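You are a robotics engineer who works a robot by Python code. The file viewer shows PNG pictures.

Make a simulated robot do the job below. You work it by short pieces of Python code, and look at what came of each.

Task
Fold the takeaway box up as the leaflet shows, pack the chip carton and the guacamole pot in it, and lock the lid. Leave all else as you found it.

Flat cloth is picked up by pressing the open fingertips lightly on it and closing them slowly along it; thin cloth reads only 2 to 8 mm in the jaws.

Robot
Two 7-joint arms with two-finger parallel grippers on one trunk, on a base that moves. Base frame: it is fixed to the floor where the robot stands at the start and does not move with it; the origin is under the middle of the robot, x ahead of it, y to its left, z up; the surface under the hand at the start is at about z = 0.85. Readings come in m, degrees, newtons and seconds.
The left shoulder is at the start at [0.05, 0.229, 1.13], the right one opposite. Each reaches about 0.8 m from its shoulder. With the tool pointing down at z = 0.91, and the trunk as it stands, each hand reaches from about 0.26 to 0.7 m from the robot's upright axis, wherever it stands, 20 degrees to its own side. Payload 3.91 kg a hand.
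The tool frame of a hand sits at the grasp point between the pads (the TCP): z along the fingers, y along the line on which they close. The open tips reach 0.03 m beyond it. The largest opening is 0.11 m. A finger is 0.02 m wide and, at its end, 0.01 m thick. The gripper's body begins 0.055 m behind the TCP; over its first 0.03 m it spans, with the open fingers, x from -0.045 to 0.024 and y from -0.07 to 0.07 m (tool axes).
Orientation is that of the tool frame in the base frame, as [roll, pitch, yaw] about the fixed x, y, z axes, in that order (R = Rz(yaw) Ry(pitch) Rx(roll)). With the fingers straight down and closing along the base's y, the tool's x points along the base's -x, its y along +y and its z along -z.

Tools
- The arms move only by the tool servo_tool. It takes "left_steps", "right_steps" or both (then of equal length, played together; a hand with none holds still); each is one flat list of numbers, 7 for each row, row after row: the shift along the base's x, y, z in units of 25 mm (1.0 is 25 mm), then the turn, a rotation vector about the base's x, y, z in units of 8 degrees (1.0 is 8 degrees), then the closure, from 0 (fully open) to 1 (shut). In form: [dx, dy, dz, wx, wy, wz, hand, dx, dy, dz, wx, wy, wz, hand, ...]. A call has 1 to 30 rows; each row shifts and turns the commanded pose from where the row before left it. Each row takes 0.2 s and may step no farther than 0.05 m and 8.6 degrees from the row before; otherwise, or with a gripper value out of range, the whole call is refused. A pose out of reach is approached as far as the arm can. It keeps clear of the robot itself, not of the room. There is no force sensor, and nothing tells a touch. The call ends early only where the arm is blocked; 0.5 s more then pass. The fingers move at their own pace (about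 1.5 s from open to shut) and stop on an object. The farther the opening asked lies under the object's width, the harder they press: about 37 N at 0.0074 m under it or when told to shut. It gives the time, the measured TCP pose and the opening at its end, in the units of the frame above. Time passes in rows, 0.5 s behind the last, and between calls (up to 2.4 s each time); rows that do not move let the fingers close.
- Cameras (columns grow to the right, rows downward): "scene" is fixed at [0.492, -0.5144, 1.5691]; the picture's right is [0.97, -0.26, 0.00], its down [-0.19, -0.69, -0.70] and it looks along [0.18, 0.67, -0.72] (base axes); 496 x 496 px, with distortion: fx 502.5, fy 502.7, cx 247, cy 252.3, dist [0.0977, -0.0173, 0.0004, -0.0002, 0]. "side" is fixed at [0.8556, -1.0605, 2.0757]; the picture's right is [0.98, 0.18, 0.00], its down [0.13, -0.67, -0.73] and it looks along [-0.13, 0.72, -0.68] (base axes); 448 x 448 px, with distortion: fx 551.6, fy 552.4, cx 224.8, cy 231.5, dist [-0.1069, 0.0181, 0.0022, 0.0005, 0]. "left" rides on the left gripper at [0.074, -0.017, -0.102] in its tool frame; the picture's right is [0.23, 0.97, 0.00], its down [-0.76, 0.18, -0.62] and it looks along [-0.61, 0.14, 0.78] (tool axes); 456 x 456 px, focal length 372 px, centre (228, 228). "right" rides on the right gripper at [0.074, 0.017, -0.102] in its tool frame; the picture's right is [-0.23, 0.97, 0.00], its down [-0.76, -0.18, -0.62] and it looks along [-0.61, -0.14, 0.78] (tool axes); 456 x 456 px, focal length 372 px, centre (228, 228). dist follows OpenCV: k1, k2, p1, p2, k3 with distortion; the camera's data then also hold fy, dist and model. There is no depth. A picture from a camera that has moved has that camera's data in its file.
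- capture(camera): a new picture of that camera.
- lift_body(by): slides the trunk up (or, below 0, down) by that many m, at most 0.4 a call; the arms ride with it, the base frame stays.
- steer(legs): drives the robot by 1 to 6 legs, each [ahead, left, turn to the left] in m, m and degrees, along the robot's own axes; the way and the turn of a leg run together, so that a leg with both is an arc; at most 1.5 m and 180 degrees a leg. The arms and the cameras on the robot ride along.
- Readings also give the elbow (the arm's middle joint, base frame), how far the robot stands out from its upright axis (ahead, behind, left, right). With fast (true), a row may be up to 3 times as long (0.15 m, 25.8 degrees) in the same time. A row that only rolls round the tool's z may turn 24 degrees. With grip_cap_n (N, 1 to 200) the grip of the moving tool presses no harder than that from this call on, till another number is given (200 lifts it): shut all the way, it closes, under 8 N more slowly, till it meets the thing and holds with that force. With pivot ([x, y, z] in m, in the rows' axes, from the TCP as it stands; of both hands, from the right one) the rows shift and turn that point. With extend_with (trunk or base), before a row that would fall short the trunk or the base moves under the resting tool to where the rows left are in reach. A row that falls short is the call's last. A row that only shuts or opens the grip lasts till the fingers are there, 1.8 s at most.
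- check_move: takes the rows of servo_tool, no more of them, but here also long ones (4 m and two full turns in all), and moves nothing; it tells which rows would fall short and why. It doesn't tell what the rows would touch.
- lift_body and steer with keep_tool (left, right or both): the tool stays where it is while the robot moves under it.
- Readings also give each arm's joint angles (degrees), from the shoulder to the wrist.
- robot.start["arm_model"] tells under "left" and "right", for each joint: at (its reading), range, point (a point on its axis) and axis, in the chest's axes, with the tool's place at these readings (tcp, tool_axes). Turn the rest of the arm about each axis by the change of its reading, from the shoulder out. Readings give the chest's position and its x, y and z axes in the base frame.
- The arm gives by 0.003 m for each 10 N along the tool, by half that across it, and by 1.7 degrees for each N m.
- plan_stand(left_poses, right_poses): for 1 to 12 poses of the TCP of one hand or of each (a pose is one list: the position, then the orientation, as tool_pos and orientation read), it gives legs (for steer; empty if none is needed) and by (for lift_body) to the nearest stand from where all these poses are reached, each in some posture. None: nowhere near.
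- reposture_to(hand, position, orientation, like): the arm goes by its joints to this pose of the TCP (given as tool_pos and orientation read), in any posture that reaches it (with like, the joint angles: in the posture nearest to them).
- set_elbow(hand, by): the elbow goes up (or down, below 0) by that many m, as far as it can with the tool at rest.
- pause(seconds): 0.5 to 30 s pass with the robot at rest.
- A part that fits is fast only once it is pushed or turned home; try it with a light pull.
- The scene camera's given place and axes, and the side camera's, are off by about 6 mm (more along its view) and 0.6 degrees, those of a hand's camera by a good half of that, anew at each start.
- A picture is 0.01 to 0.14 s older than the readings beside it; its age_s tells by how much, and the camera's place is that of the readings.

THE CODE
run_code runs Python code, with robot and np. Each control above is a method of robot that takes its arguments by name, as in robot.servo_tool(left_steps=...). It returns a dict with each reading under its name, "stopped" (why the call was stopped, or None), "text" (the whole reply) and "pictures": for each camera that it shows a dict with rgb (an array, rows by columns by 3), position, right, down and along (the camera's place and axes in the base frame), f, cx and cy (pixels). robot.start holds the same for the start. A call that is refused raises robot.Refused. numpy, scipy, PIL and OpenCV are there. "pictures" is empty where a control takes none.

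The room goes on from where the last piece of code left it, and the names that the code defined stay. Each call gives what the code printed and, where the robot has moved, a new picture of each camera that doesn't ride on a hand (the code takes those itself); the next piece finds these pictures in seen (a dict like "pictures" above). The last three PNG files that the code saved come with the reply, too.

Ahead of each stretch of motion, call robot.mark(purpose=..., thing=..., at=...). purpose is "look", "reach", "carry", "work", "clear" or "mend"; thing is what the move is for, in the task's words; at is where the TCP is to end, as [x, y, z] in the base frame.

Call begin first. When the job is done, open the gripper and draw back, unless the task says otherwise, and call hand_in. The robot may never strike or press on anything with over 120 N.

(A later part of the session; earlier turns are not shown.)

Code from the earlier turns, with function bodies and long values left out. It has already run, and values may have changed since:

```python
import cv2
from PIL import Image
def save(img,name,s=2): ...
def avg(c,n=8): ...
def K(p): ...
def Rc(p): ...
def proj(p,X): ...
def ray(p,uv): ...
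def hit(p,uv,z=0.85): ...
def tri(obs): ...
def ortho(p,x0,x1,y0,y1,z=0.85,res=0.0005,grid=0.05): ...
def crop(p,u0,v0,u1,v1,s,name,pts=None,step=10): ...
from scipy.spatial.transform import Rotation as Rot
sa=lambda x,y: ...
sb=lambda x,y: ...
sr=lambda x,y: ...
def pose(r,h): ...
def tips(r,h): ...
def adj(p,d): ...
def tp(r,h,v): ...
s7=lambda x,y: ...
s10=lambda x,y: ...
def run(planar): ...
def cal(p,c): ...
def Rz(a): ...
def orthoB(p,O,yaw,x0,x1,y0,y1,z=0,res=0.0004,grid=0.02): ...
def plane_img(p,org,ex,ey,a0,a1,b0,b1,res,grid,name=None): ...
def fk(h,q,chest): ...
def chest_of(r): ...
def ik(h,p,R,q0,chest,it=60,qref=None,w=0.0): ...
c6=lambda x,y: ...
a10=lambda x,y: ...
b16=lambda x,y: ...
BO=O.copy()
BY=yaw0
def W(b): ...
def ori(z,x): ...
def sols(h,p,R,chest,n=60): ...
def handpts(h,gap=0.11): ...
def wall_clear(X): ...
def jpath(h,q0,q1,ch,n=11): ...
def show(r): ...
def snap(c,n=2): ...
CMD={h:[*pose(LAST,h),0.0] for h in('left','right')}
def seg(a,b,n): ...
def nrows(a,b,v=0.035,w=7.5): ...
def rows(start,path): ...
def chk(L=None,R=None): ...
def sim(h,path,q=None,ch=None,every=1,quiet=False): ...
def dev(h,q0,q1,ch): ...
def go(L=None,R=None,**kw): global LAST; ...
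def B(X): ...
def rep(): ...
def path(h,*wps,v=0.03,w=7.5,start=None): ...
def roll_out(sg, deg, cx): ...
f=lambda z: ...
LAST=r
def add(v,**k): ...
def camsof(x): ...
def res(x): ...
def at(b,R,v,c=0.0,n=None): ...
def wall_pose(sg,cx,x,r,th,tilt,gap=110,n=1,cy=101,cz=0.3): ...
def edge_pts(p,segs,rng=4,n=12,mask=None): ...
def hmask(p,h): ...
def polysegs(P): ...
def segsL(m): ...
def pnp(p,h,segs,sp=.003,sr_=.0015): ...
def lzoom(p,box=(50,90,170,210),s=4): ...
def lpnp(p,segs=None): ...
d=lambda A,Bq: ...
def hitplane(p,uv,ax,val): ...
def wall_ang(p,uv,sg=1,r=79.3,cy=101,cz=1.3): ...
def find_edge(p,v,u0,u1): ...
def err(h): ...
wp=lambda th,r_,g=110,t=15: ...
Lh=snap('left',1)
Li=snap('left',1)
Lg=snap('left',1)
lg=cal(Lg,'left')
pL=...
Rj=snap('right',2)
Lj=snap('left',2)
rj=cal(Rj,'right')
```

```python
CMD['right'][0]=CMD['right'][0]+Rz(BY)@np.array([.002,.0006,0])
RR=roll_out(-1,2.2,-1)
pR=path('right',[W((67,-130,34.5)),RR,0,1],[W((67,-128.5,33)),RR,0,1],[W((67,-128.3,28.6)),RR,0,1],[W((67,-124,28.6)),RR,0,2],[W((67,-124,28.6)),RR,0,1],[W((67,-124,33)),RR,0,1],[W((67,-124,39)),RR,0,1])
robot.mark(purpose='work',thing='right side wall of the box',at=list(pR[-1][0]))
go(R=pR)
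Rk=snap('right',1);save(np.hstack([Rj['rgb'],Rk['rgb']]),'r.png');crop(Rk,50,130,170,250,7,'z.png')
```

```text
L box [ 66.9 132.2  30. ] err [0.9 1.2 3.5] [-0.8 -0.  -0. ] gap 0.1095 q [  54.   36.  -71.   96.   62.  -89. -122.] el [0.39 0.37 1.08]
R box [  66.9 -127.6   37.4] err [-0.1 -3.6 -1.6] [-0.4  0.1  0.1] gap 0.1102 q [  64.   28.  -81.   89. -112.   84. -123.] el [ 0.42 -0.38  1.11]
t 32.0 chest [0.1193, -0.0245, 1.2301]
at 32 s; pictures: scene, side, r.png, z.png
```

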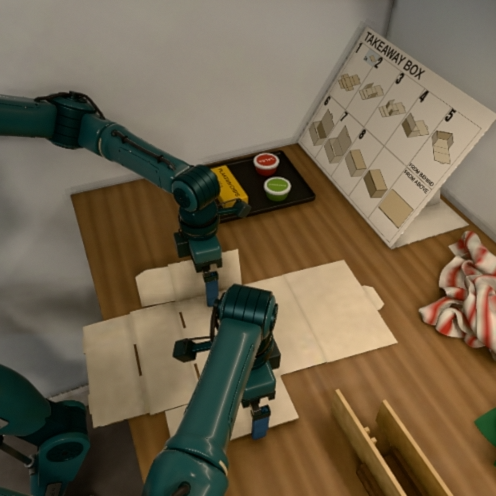

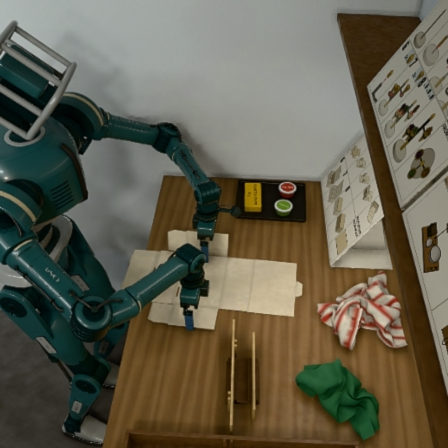

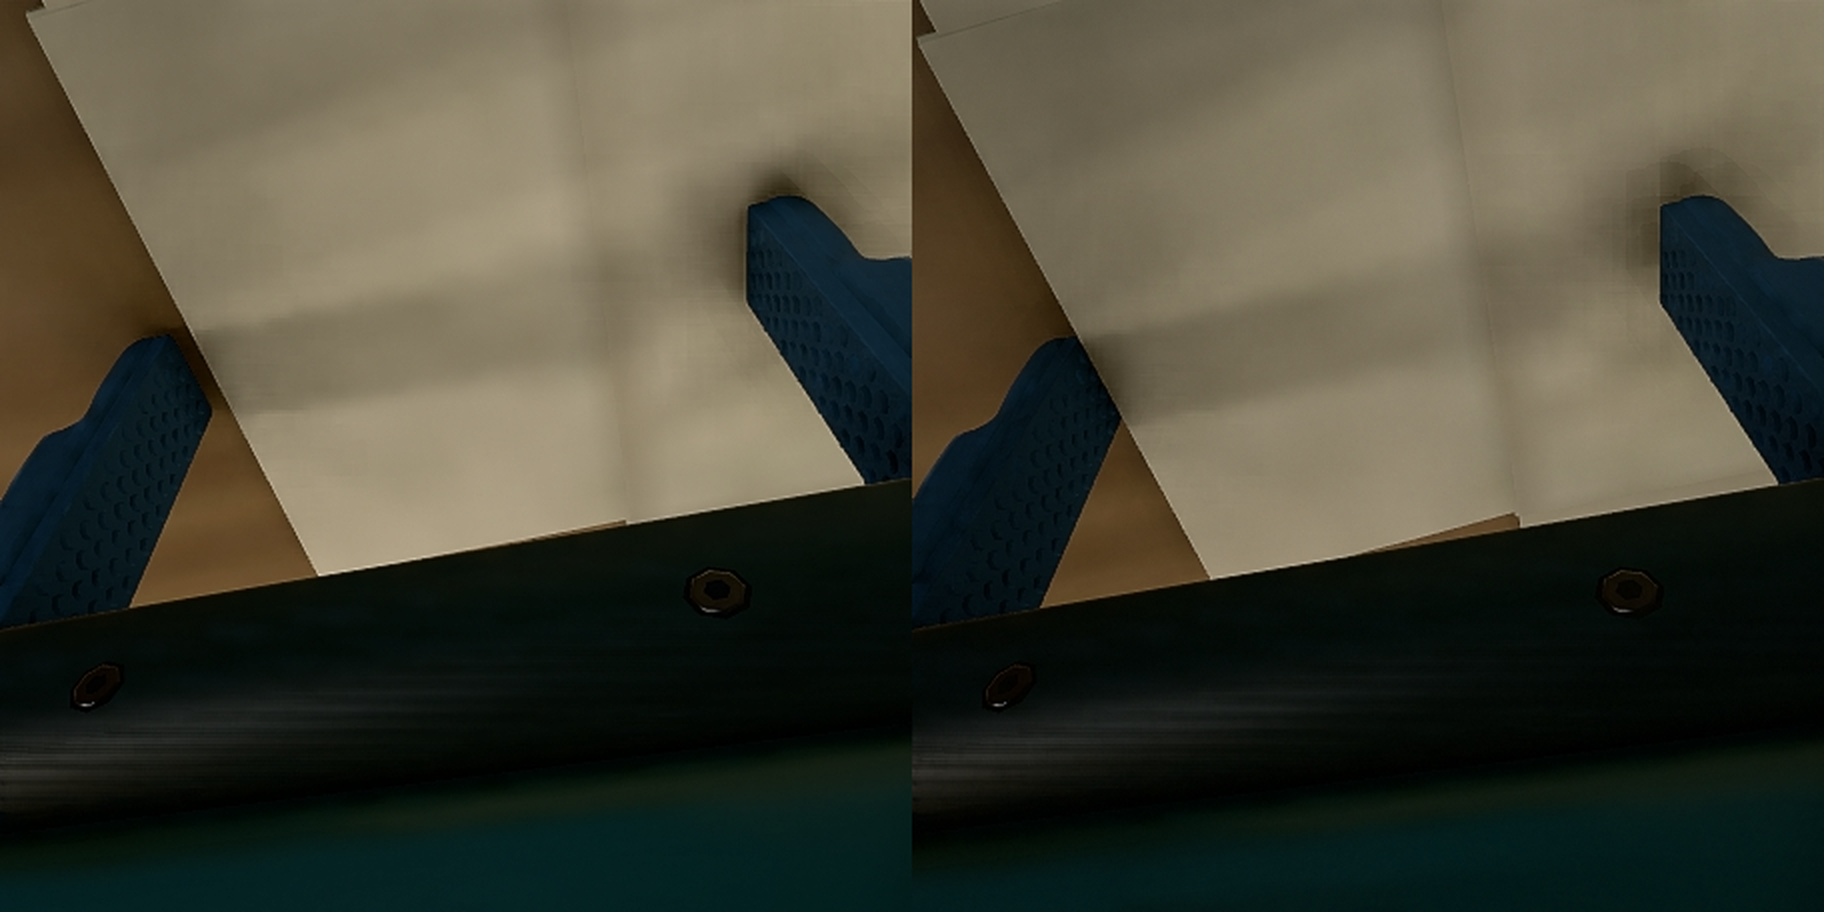

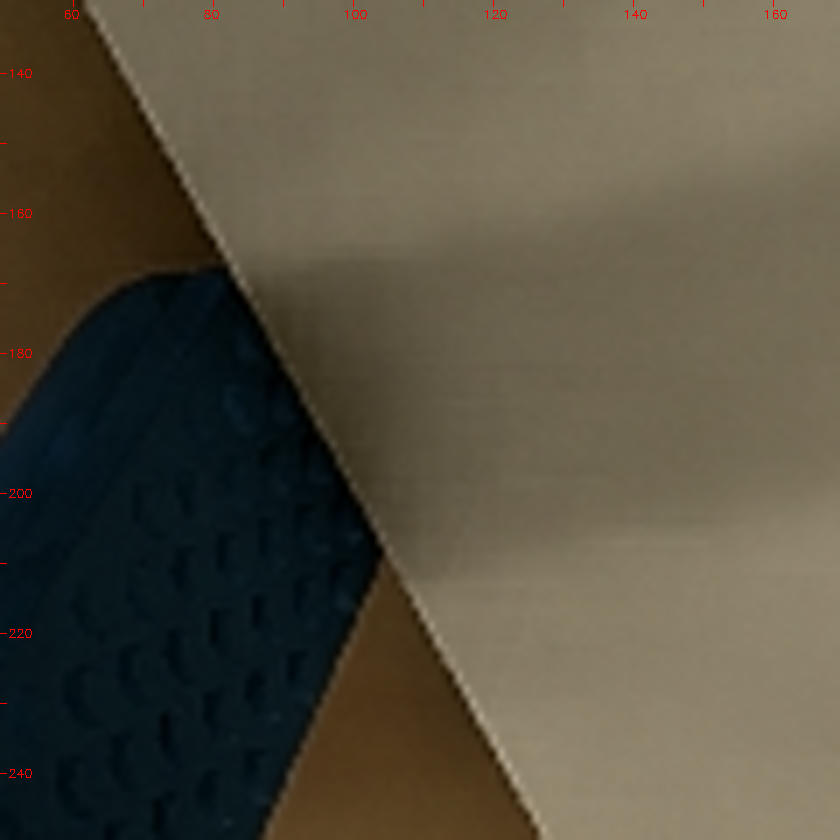

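```python
wr=lambda th,r_,t,g=110,cy=101.7,cz=0.3:wall_pose(-1,-1,67,r_,th,t,gap=g,cy=cy,cz=cz)
pR=path('right',*[wr(*a) for a in ((10,76,2.2),(17,75.7,2.2),(25,75.3,2.2),(33,75,2.2),(41,74.6,2.2),(49,74.3,2.2),(56,74.3,4),(62,75,9),(68,73,14),(78,68,15,100),(90,64,15,90),(103,62,15,78),(116,62,15,66),(128,62,15,58),(138,62,15,55),(145,62,15,55))])
c=chk(R=pR)
robot.mark(purpose='work',thing='right side wall of the box',at=list(pR[-1][0]))
if 'every row' in c['text']:
    go(R=pR)
    Rk=snap('right',1);Sk=cal(avg('scene',2),'scene');Dk=cal(avg('side',2),'side')
    LAST=robot.pause(seconds=6);rep()
    Rl=snap('right',1)
    save(np.hstack([Rk['rgb'],Rl['rgb']]),'r.png')
```

```text
every row is in reach
L box [ 66.9 132.2  30. ] err [0.9 1.2 3.5] [-0.8 -0.  -0. ] gap 0.1095 q [  54.   36.  -71.   96.   62.  -89. -122.] el [0.39 0.37 1.08]
R box [ 66.1 -33.4  75.6] err [-0.9 -1.3  3.6] [-0.6 -0.3 -0.1] gap 0.0554 q [  64.   20.  -77.   88. -108.   80. -119.] el [ 0.44 -0.34  1.1 ]
t 35.6 chest [0.1188, -0.0241, 1.2302]
L box [ 66.9 132.2  30. ] err [0.9 1.2 3.5] [-0.8 -0.  -0. ] gap 0.1095 q [  54.   36.  -71.   96.   62.  -89. -122.] el [0.39 0.37 1.08]
R box [ 65.4 -33.1  73.2] err [-1.6 -0.9  1.2] [ 0.  -0.2 -0. ] gap 0.0546 q [  64.   20.  -77.   88. -107.   79. -119.] el [ 0.44 -0.34  1.1 ]
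t 42.1 chest [0.119, -0.024, 1.2302]
at 42 s; pictures: scene, side, r.png
```

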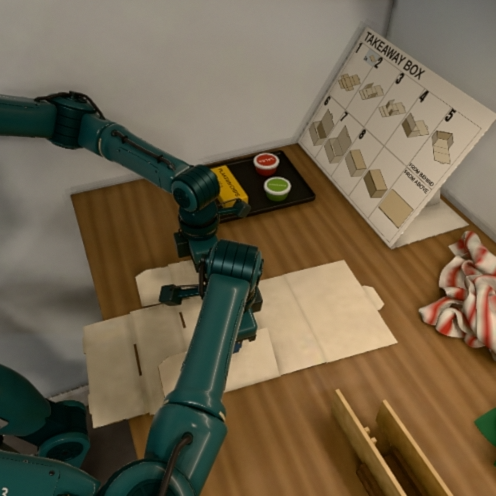

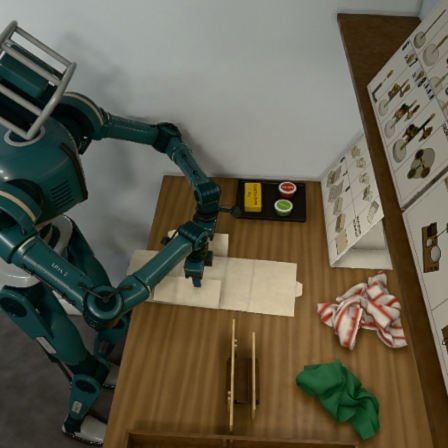

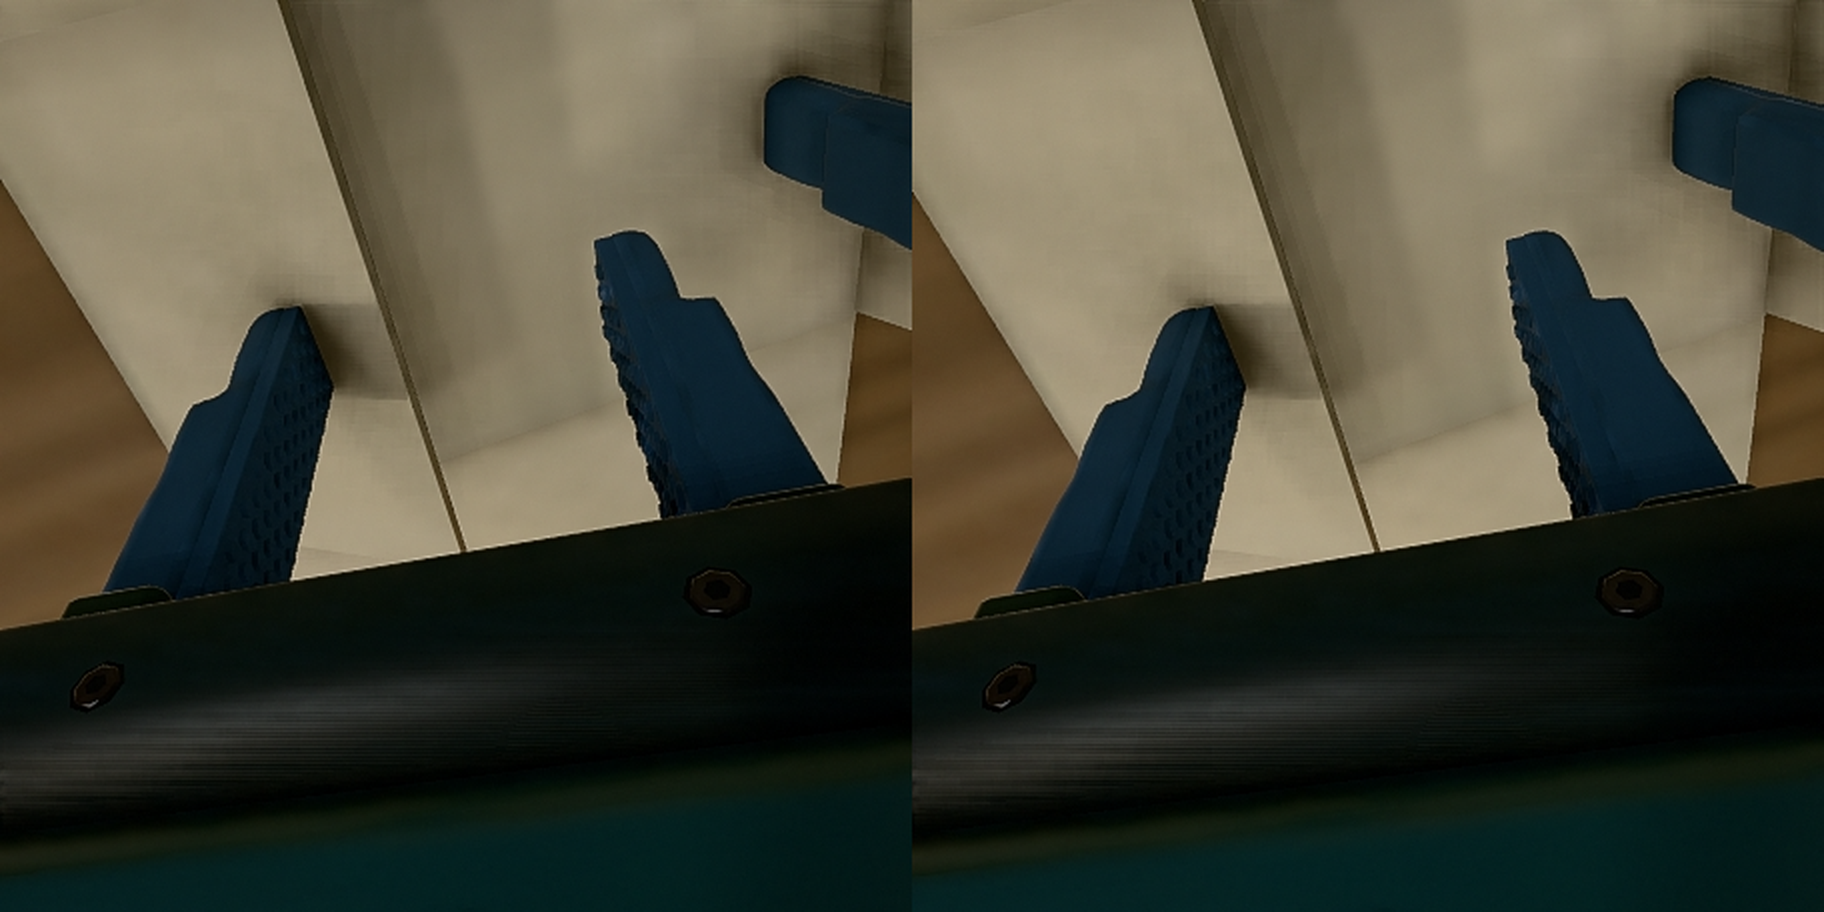

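```python
def Tf(R=np.eye(3),t=(0,0,0)): T=np.eye(4);T[:3,:3]=R;T[:3,3]=t;return T
def hinge(pt,ax,deg):
    R=Rot.from_rotvec(np.radians(deg)*np.array(ax,float)).as_matrix();pt=np.array(pt,float);return Tf(R,pt-R@pt)
ZH=1.2
def model(a):
    g=lambda k:a.get(k,0)
    T0=Tf(Rot.from_euler('z',g('yaw'),degrees=True).as_matrix(),(g('dx'),g('dy')-0.4,g('dz')))
    out={}
    def put(n,T,P): out[n]=np.array([(T@[x,y,ZH,1])[:3] for x,y in P])
    put('base',T0,[(-1,-101.5),(132,-101.5),(132,101.5),(-1,101.5)])
    for s,n in((1,'L'),(-1,'R')):
        put('slot'+n,T0,[(4,s*38),(8.4,s*38),(8.4,s*74.3),(4,s*74.3)])
        T=T0@hinge((0,s*101.5,ZH),(s,0,0),g('w'+n));put('w'+n,T,[(2.5,s*101.5),(131,s*101.5),(131,s*180.8),(2.5,s*180.8)])
        T=T@hinge((2.5,0,ZH),(0,1,0),g('e'+n));put('e'+n,T,[(2.5,s*104.7),(2.5,s*177.5),(-37,s*177.5),(-57,s*168),(-57,s*104.7)])
    T=T0@hinge((-1,0,ZH),(0,1,0),g('f'));put('f',T,[(-1,-103),(-1,103),(-79,103),(-79,-103)])
    T=T@hinge((-79,0,ZH),(0,1,0),g('s'));put('s',T,[(-79,-98.5),(-79,98.5),(-85,98.5),(-85,-98.5)]);put('slotT',T,[(-79.7,-31.7),(-79.7,31.7),(-83.7,31.7),(-83.7,-31.7)])
    T=T@hinge((-85,0,ZH),(0,1,0),g('i'));put('i',T,[(-85,-98.5),(-85,98.5),(-162,97),(-162,-97)])
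    T=T0@hinge((132,0,ZH),(0,-1,0),g('b'));put('b',T,[(132,-102),(132,102),(213,102),(213,-102)])
    T=T@hinge((213,0,ZH),(0,-1,0),g('l'));put('l',T,[(213,-102.5),(213,102.5),(344,102.5),(344,-102.5)])
    T=T@hinge((344,0,ZH),(0,-1,0),g('t'));put('t',T,[(344,-30),(344,30),(352,30),(364,21),(364,-21),(352,-30)])
    return out
def Wn(P): return BO+np.asarray(P)/1000@Rz(BY).T
def overlay(p,a,box=None,s=4,name=None,only=None,pts=None):
    u0,v0,u1,v1=box or (0,0,p['rgb'].shape[1],p['rgb'].shape[0])
    im=cv2.resize(p['rgb'][v0:v1,u0:u1],None,fx=s,fy=s,interpolation=cv2.INTER_CUBIC)
    for n,P in (model(a).items() if a is not None else []):
        if only and n not in only: continue
        for i in range(len(P)):
            X=Wn(np.linspace(P[i],P[(i+1)%len(P)],24));ok=(X-p['position'])@p['along']>0.015
            uv=(proj(p,X[ok])-[u0,v0]+.5)*s-.5 if ok.any() else []
            for q in uv:
                if np.abs(q).max()<5000: cv2.circle(im,(int(round(q[0])),int(round(q[1]))),1,(255,0,0) if n[0] in 'eit' else (0,80,255),-1)
    if pts is not None:
        for q in (proj(p,np.atleast_2d(pts))-[u0,v0]+.5)*s-.5: cv2.drawMarker(im,(int(q[0]),int(q[1])),(0,255,0),cv2.MARKER_CROSS,8)
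    if name: Image.fromarray(im).save(name)
    return im
print([wall_ang(cal(Rk,'right'),sr(*u),-1,cy=102) for u in((290,20),(463,545))],[wall_ang(cal(Rl,'right'),sr(*u),-1,cy=102) for u in((1205-912,20),(1376-912,545))])
Sl=cal(avg('scene',4),'scene');Dl=cal(avg('side',4),'side')
A=dict(wL=73,wR=143)
overlay(Sl,A,(70,235,310,440),5,'a.png');overlay(Dl,A,(110,220,240,320),9,'b.png')
```

```text
[(np.float64(145.6), np.float64(10.2)), (np.float64(145.6), np.float64(128.0))] [(np.float64(146.4), np.float64(10.2)), (np.float64(146.4), np.float64(126.1))]
at 42 s; pictures: a.png, b.png
```

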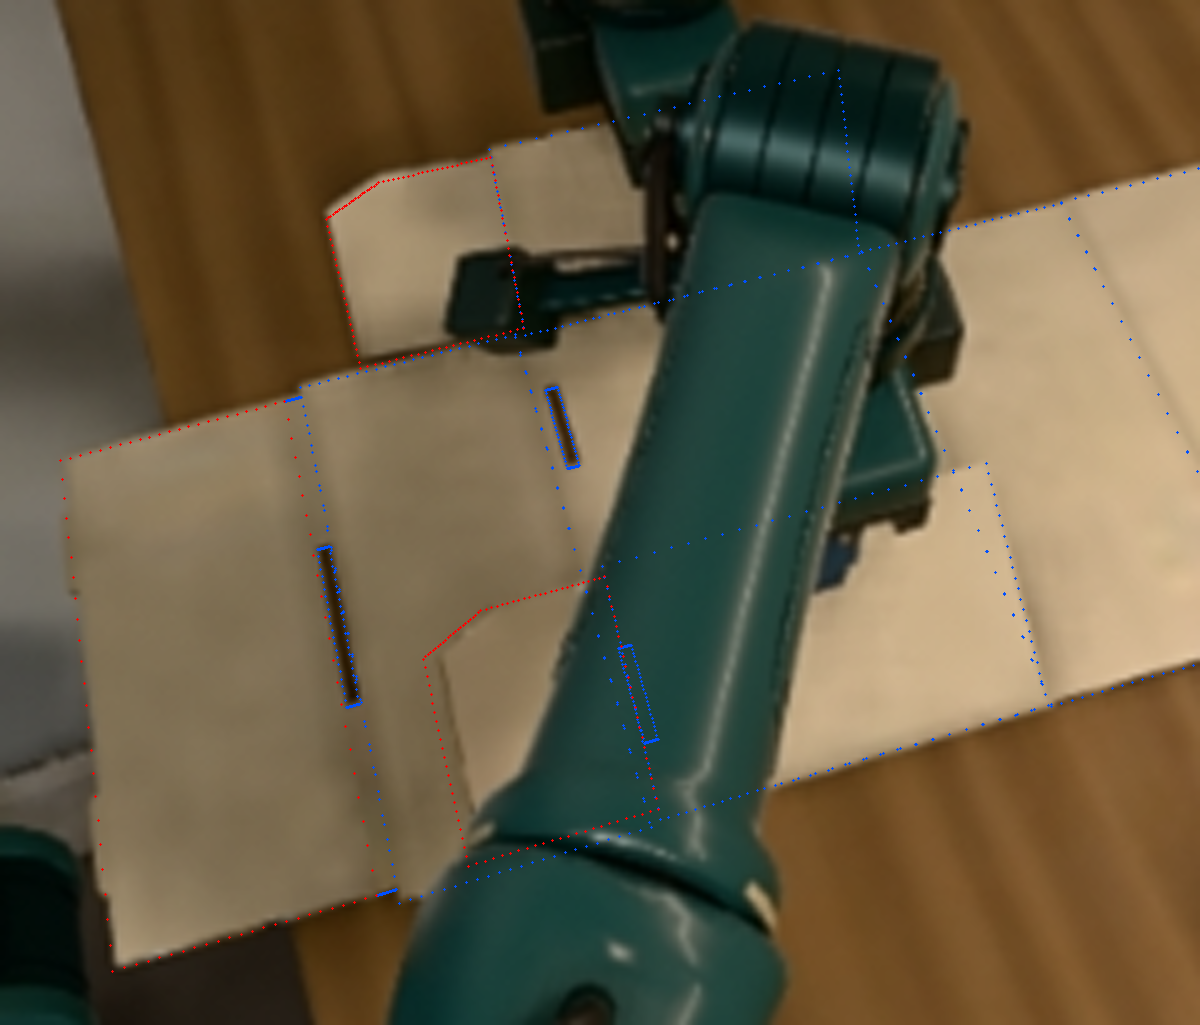

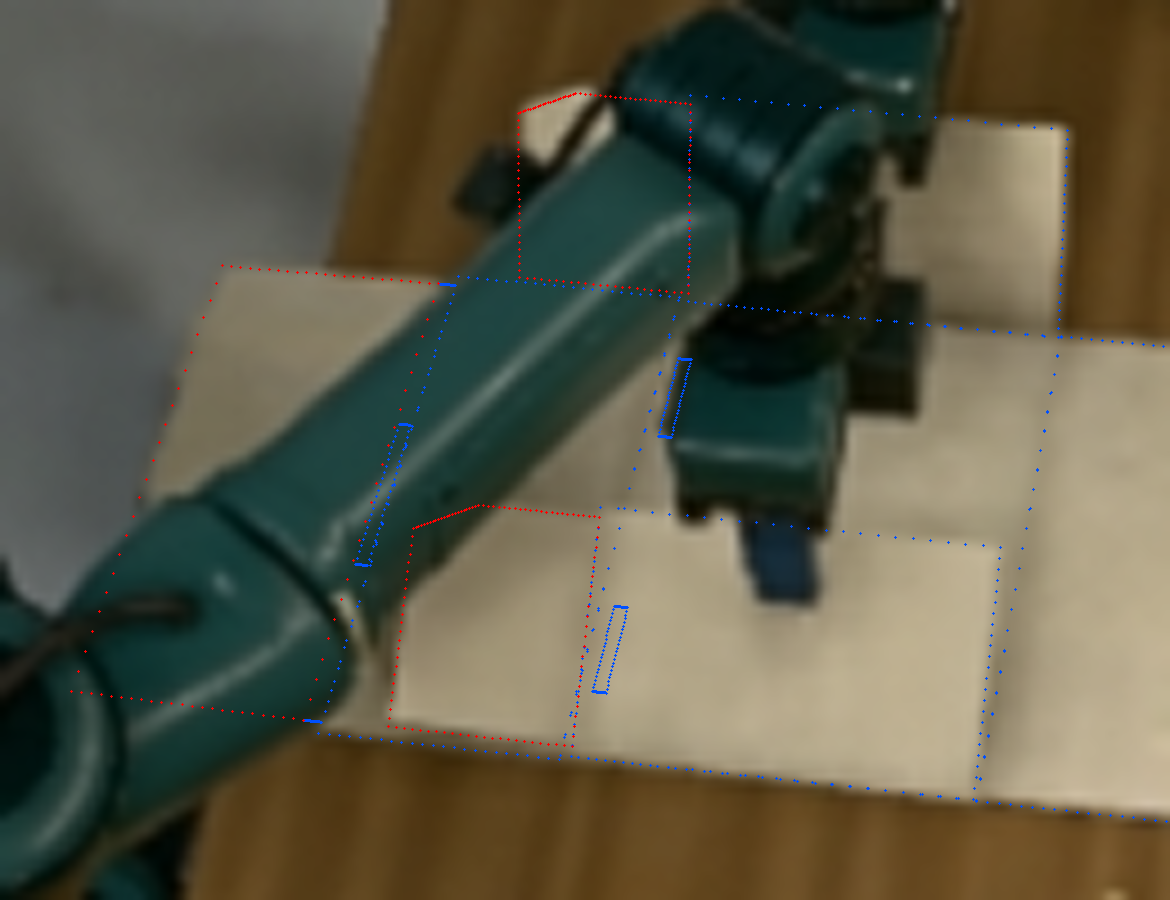

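```python
robot.mark(purpose='work',thing='right side wall of the box',at=list(wr(168,62,15,55)[0]))
ims=[]
for th in (153,161,168):
    go(R=path('right',wr(th,62,15,55)))
    p=snap('right',1);ims.append(p['rgb']);e=err('right');print(th,e)
    if e[0]>5.5 or e[1]>1.5: break
save(np.hstack(ims),'r.png',1)
Sl=cal(avg('scene',4),'scene');Dl=cal(avg('side',4),'side')
A=dict(wL=73,wR=th,eR=-30)
overlay(Sl,A,(70,235,310,440),5,'a.png');overlay(Dl,A,(110,220,240,320),9,'b.png')
```

```text
L box [ 66.9 132.2  30.1] err [0.9 1.2 3.6] [-0.7 -0.  -0. ] gap 0.1095 q [  54.   36.  -71.   96.   62.  -89. -122.] el [0.39 0.37 1.08]
R box [ 66.3 -28.6  69.2] err [-0.7 -0.9  4.7] [-0.4 -0.3 -0.1] gap 0.0552 q [  64.   20.  -77.   87. -108.   79. -119.] el [ 0.44 -0.34  1.11]
t 42.8 chest [0.1187, -0.0242, 1.2303]
153 (np.float64(4.80562512186914), np.float64(0.5025975908700154))
L box [ 66.9 132.2  30. ] err [0.9 1.2 3.5] [-0.8 -0.1 -0.1] gap 0.1095 q [  54.   36.  -71.   96.   62.  -89. -122.] el [0.39 0.37 1.08]
R box [ 66.6 -24.4  59.4] err [-0.4 -0.1  2.8] [-0.3 -0.1 -0.1] gap 0.0551 q [  63.   19.  -78.   86. -109.   78. -120.] el [ 0.44 -0.34  1.1 ]
t 43.7 chest [0.1191, -0.024, 1.2301]
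161 (np.float64(2.8478692202006686), np.float64(0.32019704987129566))
L box [ 66.8 132.2  30.2] err [0.8 1.2 3.7] [-0.6 -0.1  0.1] gap 0.1096 q [  54.   36.  -71.   95.   62.  -89. -122.] el [0.39 0.37 1.09]
R box [ 66.2 -24.4  57.3] err [-0.8 -2.1  8. ] [-0.6 -0.2 -0.3] gap 0.0551 q [  62.   18.  -77.   85. -110.   79. -120.] el [ 0.44 -0.33  1.09]
t 44.6 chest [0.1179, -0.0261, 1.2325]
168 (np.float64(8.330508944965809), np.float64(0.680457639104118))
at 45 s; pictures: scene, side, r.png, a.png, b.png
```

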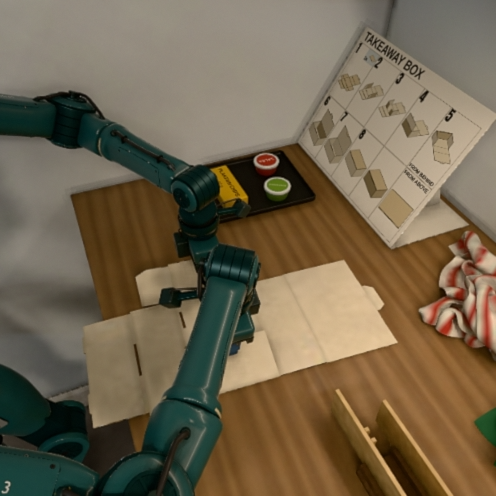

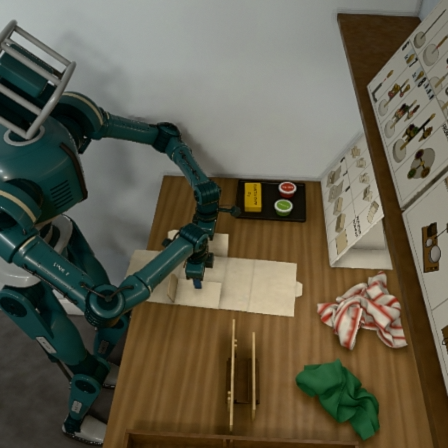

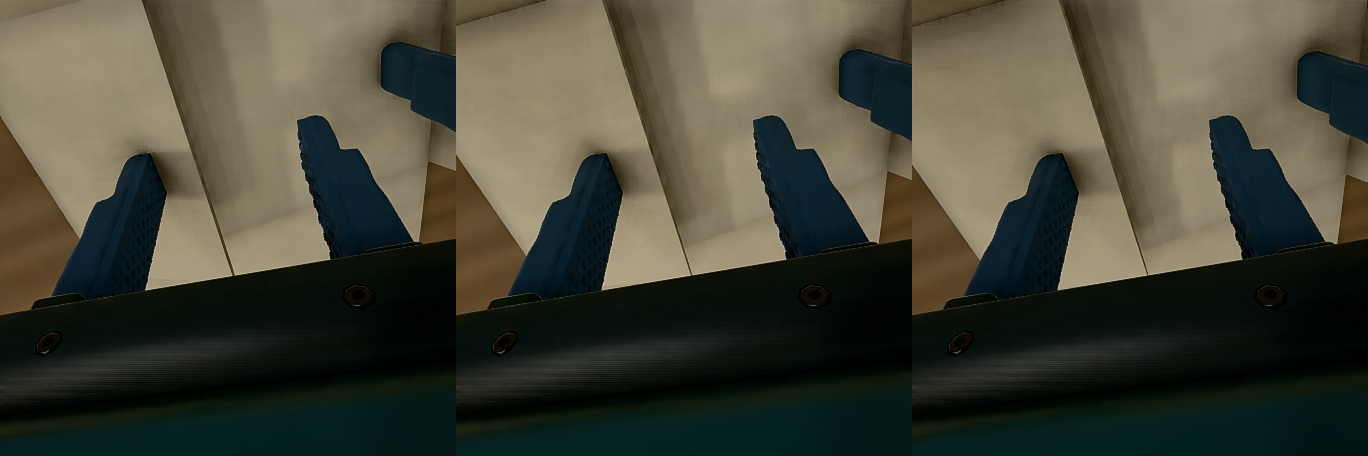

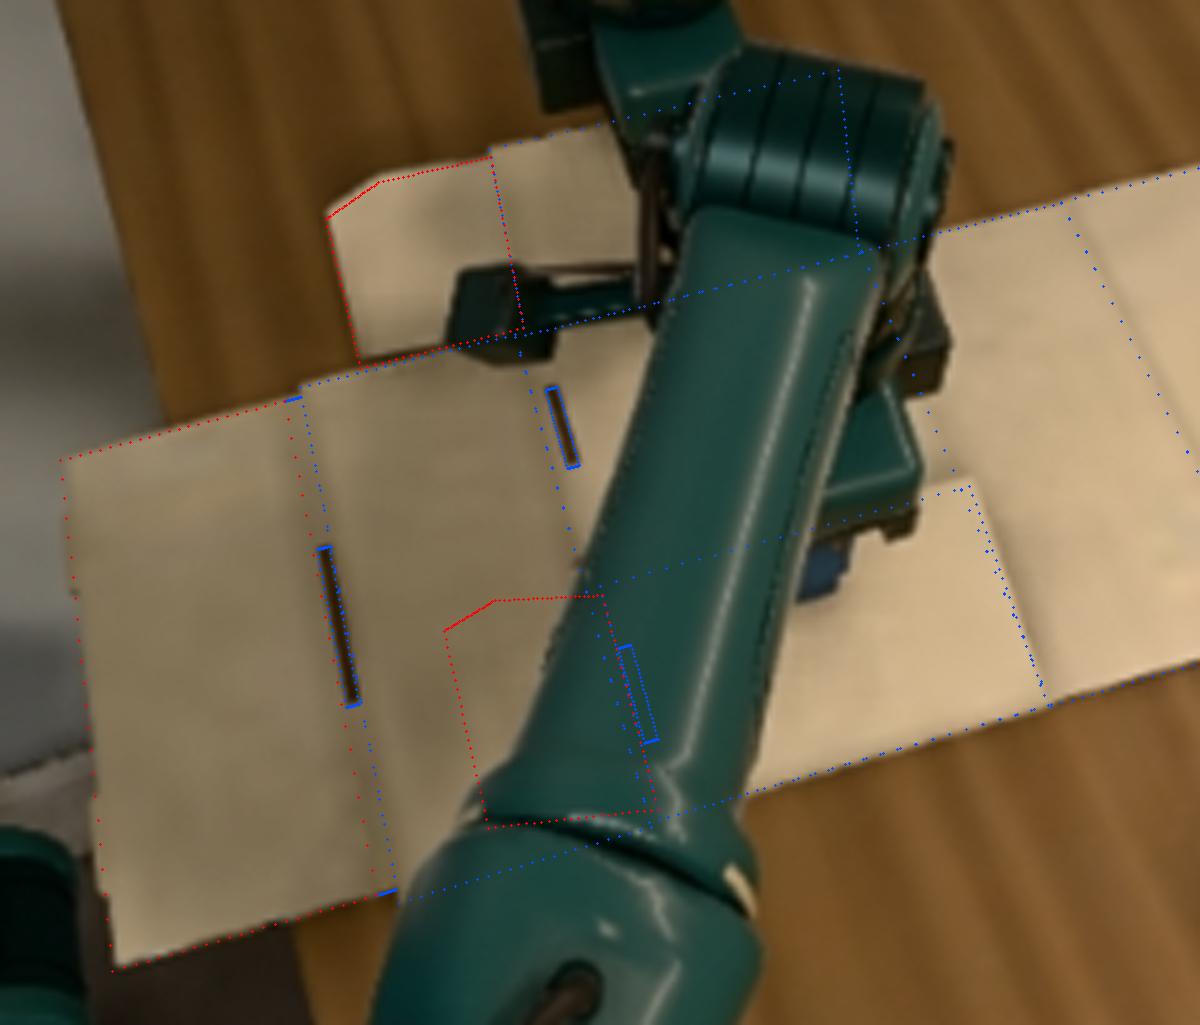

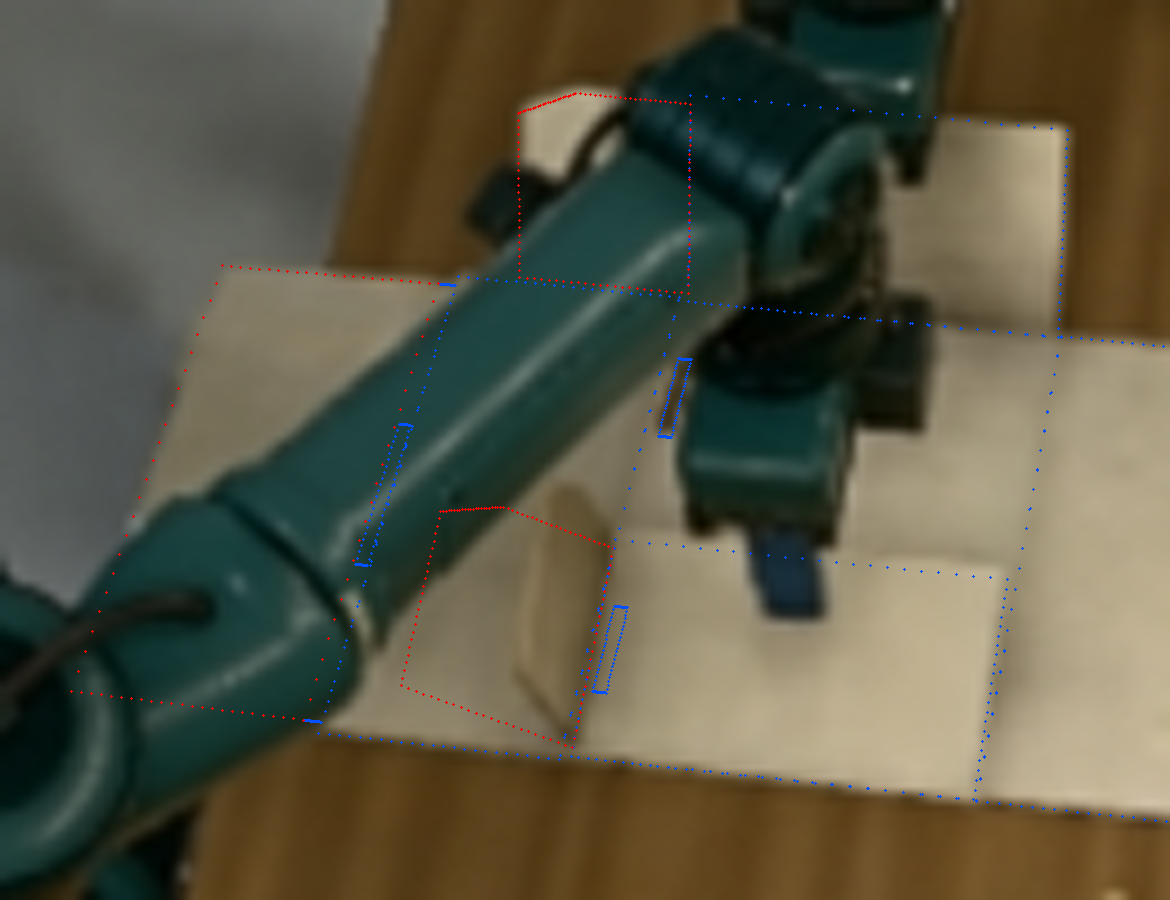

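```python
Rm=snap('right',1)
print('peak',[wall_ang(cal(Rm,'right'),u,-1,cy=102) for u in((150,5),(235,272))])
pR=path('right',*[wr(*a) for a in ((148,62,15,58),(128,62,15,64),(108,62,15,70),(88,62,15,76),(70,62,15,80))])
robot.mark(purpose='work',thing='right side wall of the box',at=list(pR[-1][0]))
go(R=pR)
Rn=snap('right',1);save(Rn['rgb'],'r.png')
Sl=cal(avg('scene',4),'scene');Dl=cal(avg('side',4),'side')
A=dict(wL=73,wR=83,eR=-30)
overlay(Sl,A,(70,235,310,440),5,'a.png');overlay(Dl,A,(110,220,240,330),9,'b.png')
```

```text
peak [(np.float64(163.7), np.float64(10.1)), (np.float64(163.5), np.float64(132.0))]
L box [ 67.  132.2  30. ] err [1.  1.2 3.5] [-0.8 -0.  -0. ] gap 0.1095 q [  54.   36.  -71.   95.   62.  -89. -122.] el [0.39 0.37 1.09]
R box [ 66.5 -92.5  98.4] err [-0.5 -0.5  0.5] [ 0.1 -0.3 -0.1] gap 0.0802 q [  64.   30.  -73.   94. -104.   82. -123.] el [ 0.42 -0.39  1.12]
t 46.2 chest [0.1187, -0.0251, 1.2313]
at 46 s; pictures: scene, side, r.png, a.png, b.png
```

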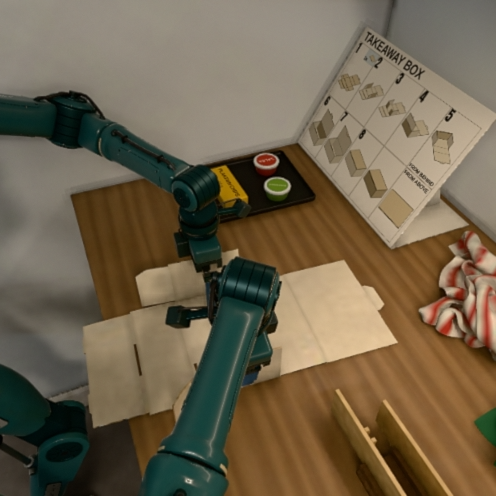

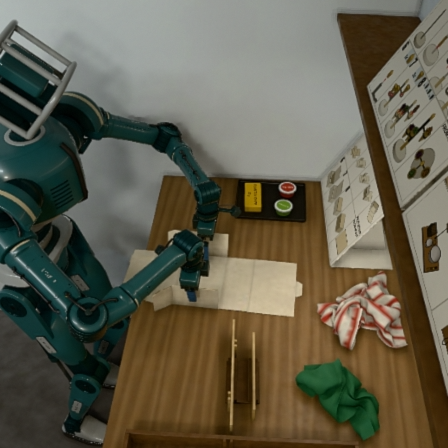

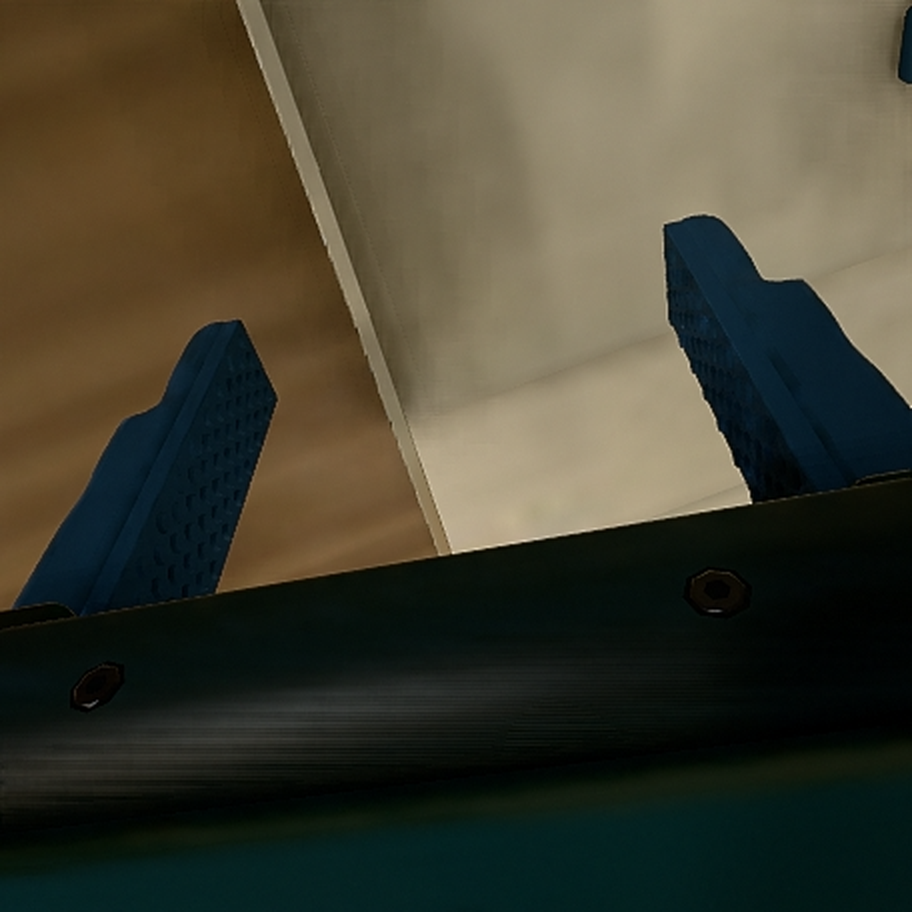

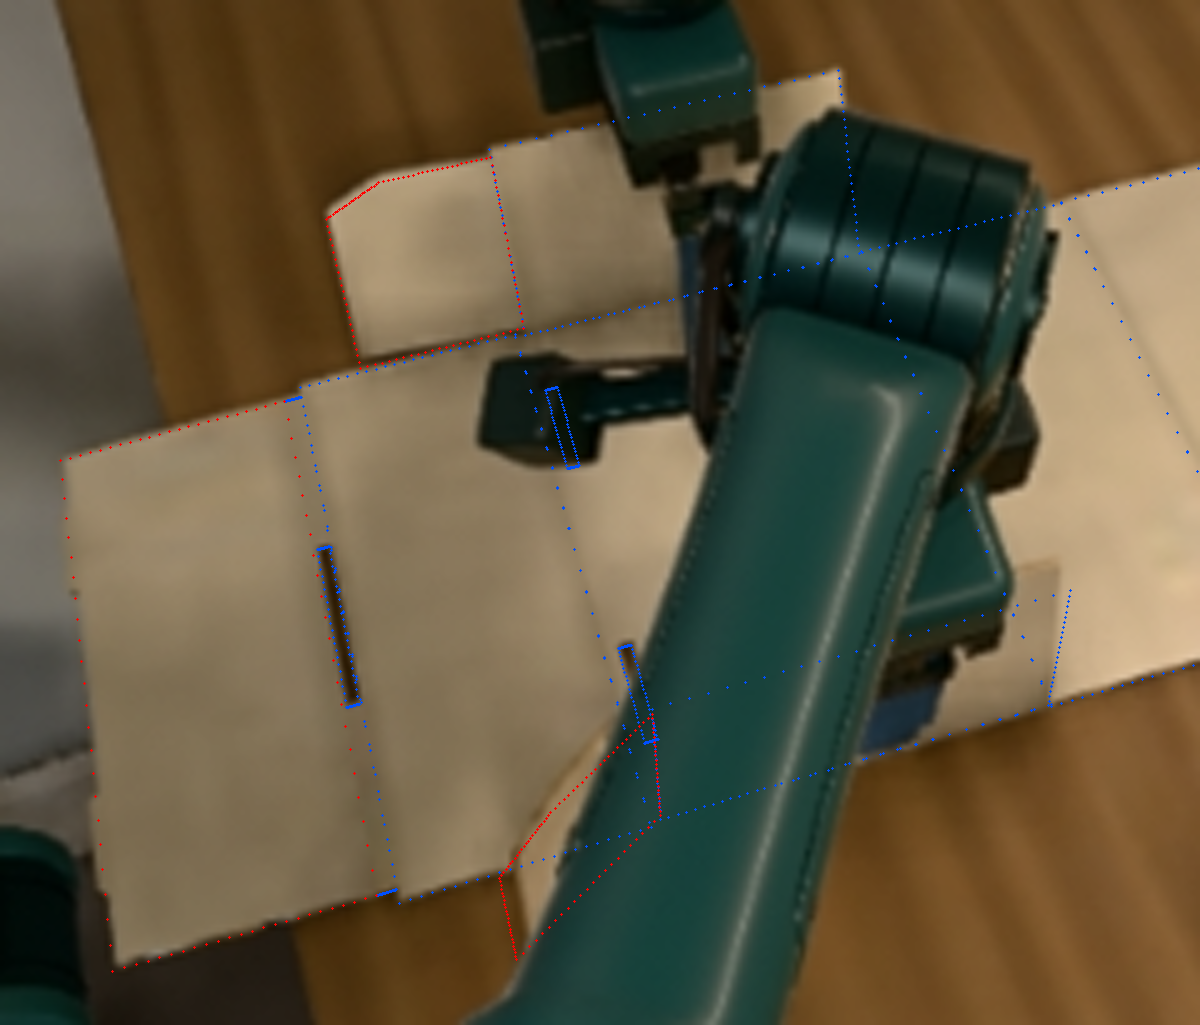

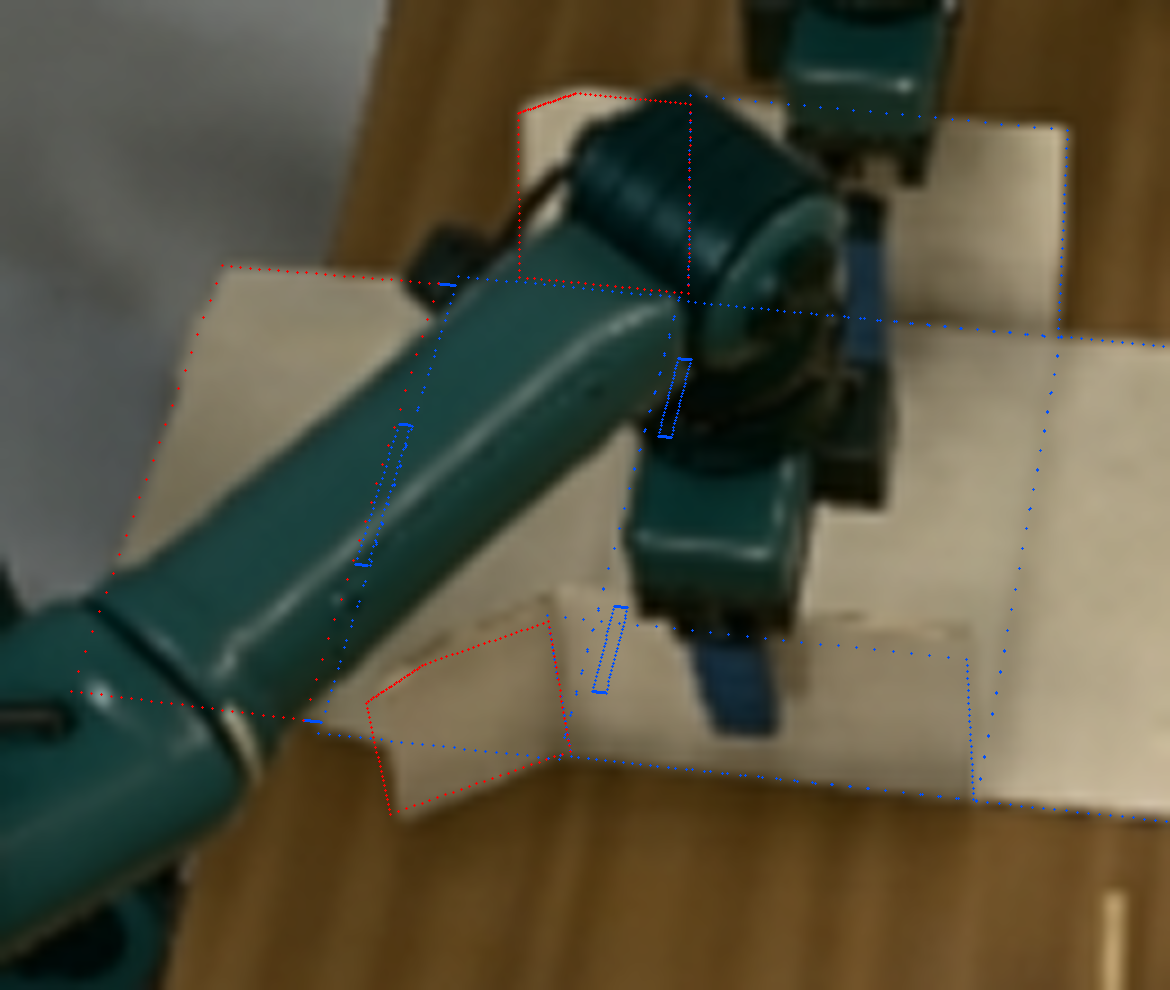

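```python
print('right rest',[wall_ang(cal(Rn,'right'),sr(*u),-1,cy=102) for u in((252,10),(440,545))])
pR=path('right',[W((67,-115,68)),roll_out(-1,8,-1),0,2],[W((67,-128,38)),roll_out(-1,0,-1),0,2],[W((67,-129,27.5)),roll_out(-1,0,-1),0,2])
robot.mark(purpose='reach',thing='takeaway box base',at=list(pR[-1][0]))
go(R=pR)
pL=path('left',[W((66,128,40)),roll_out(1,4,1),0,1],at((66,166,28),roll_out(1,10,1),(0,-55,30),0,1),*[wp(*a) for a in ((48,66,100),(64,63,90),(82,62,80),(100,62,70),(116,62,60),(130,62,55),(141,62,55),(148,62,55))])
c=chk(L=pL)
robot.mark(purpose='work',thing='left side wall of the box',at=list(pL[-1][0]))
go(L=pL)
LAST=robot.pause(seconds=25);rep()
Li=snap('left',1);Si=cal(avg('scene',2),'scene')
pL=path('left',*[wp(*a) for a in ((130,62,60),(108,62,70),(88,62,80),(70,62,85))])
go(L=pL)
Lg=snap('left',1);save(np.hstack([Li['rgb'],Lg['rgb']]),'l.png')
lg=cal(Lg,'left')
print([wall_ang(lg,(find_edge(Lg,v,20,300)+4,v)) for v in(20,60,100)])
overlay(Si,dict(wL=146,wR=92,eR=-33),(120,235,280,360),7,'a.png')
```

```text
right rest [(np.float64(90.2), np.float64(7.4)), (np.float64(89.9), np.float64(115.8))]
L box [ 67.  132.1  30. ] err [1.  1.1 3.5] [-0.8 -0.1 -0.1] gap 0.1096 q [  54.   36.  -71.   95.   62.  -89. -122.] el [0.39 0.37 1.09]
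R box [  67.1 -129.    31.8] err [ 0.1 -0.   4.3] [ 0.5 -0.4 -0. ] gap 0.1098 q [  63.   28.  -82.   89. -114.   84. -123.] el [ 0.42 -0.38  1.11]
t 47.7 chest [0.118, -0.0247, 1.2322]
every row is in reach
L box [66.2 32.1 71.2] err [0.2 2.5 1.7] [ 0.5 -0.3  0.1] gap 0.0553 q [  56.   27.  -67.   95.   66.  -85. -117.] el [0.41 0.33 1.08]
R box [  67.2 -129.    31.6] err [ 0.2 -0.   4.1] [ 0.6 -0.4 -0. ] gap 0.1097 q [  63.   28.  -82.   89. -114.   84. -123.] el [ 0.42 -0.38  1.11]
t 50.2 chest [0.1184, -0.0246, 1.2321]
L box [66.4 30.5 71.6] err [0.4 0.9 2.1] [ 0.4 -0.3  0.1] gap 0.055 q [  55.   27.  -67.   95.   66.  -84. -117.] el [0.41 0.33 1.08]
R box [  67.3 -129.    31.6] err [ 0.3 -0.   4.1] [ 0.7 -0.2  0.1] gap 0.1098 q [  63.   28.  -82.   89. -114.   84. -123.] el [ 0.42 -0.38  1.11]
t 75.3 chest [0.1182, -0.0245, 1.2323]
L box [66.8 90.5 98.9] err [0.8 1.5 0.2] [-0.1 -0.2 -0.1] gap 0.0851 q [  56.   37.  -63.  101.   72.  -86. -121.] el [0.39 0.37 1.09]
R box [  67.3 -129.    31.6] err [ 0.3 -0.   4.1] [ 0.7 -0.2  0.2] gap 0.1098 q [  63.   28.  -82.   89. -114.   84. -123.] el [ 0.42 -0.38  1.11]
t 76.4 chest [0.1185, -0.0245, 1.2323]
[(np.float64(87.2), np.float64(120.1)), (np.float64(87.1), np.float64(109.9)), (np.float64(87.3), np.float64(98.3))]
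at 76 s; pictures: scene, side, l.png, a.png
```

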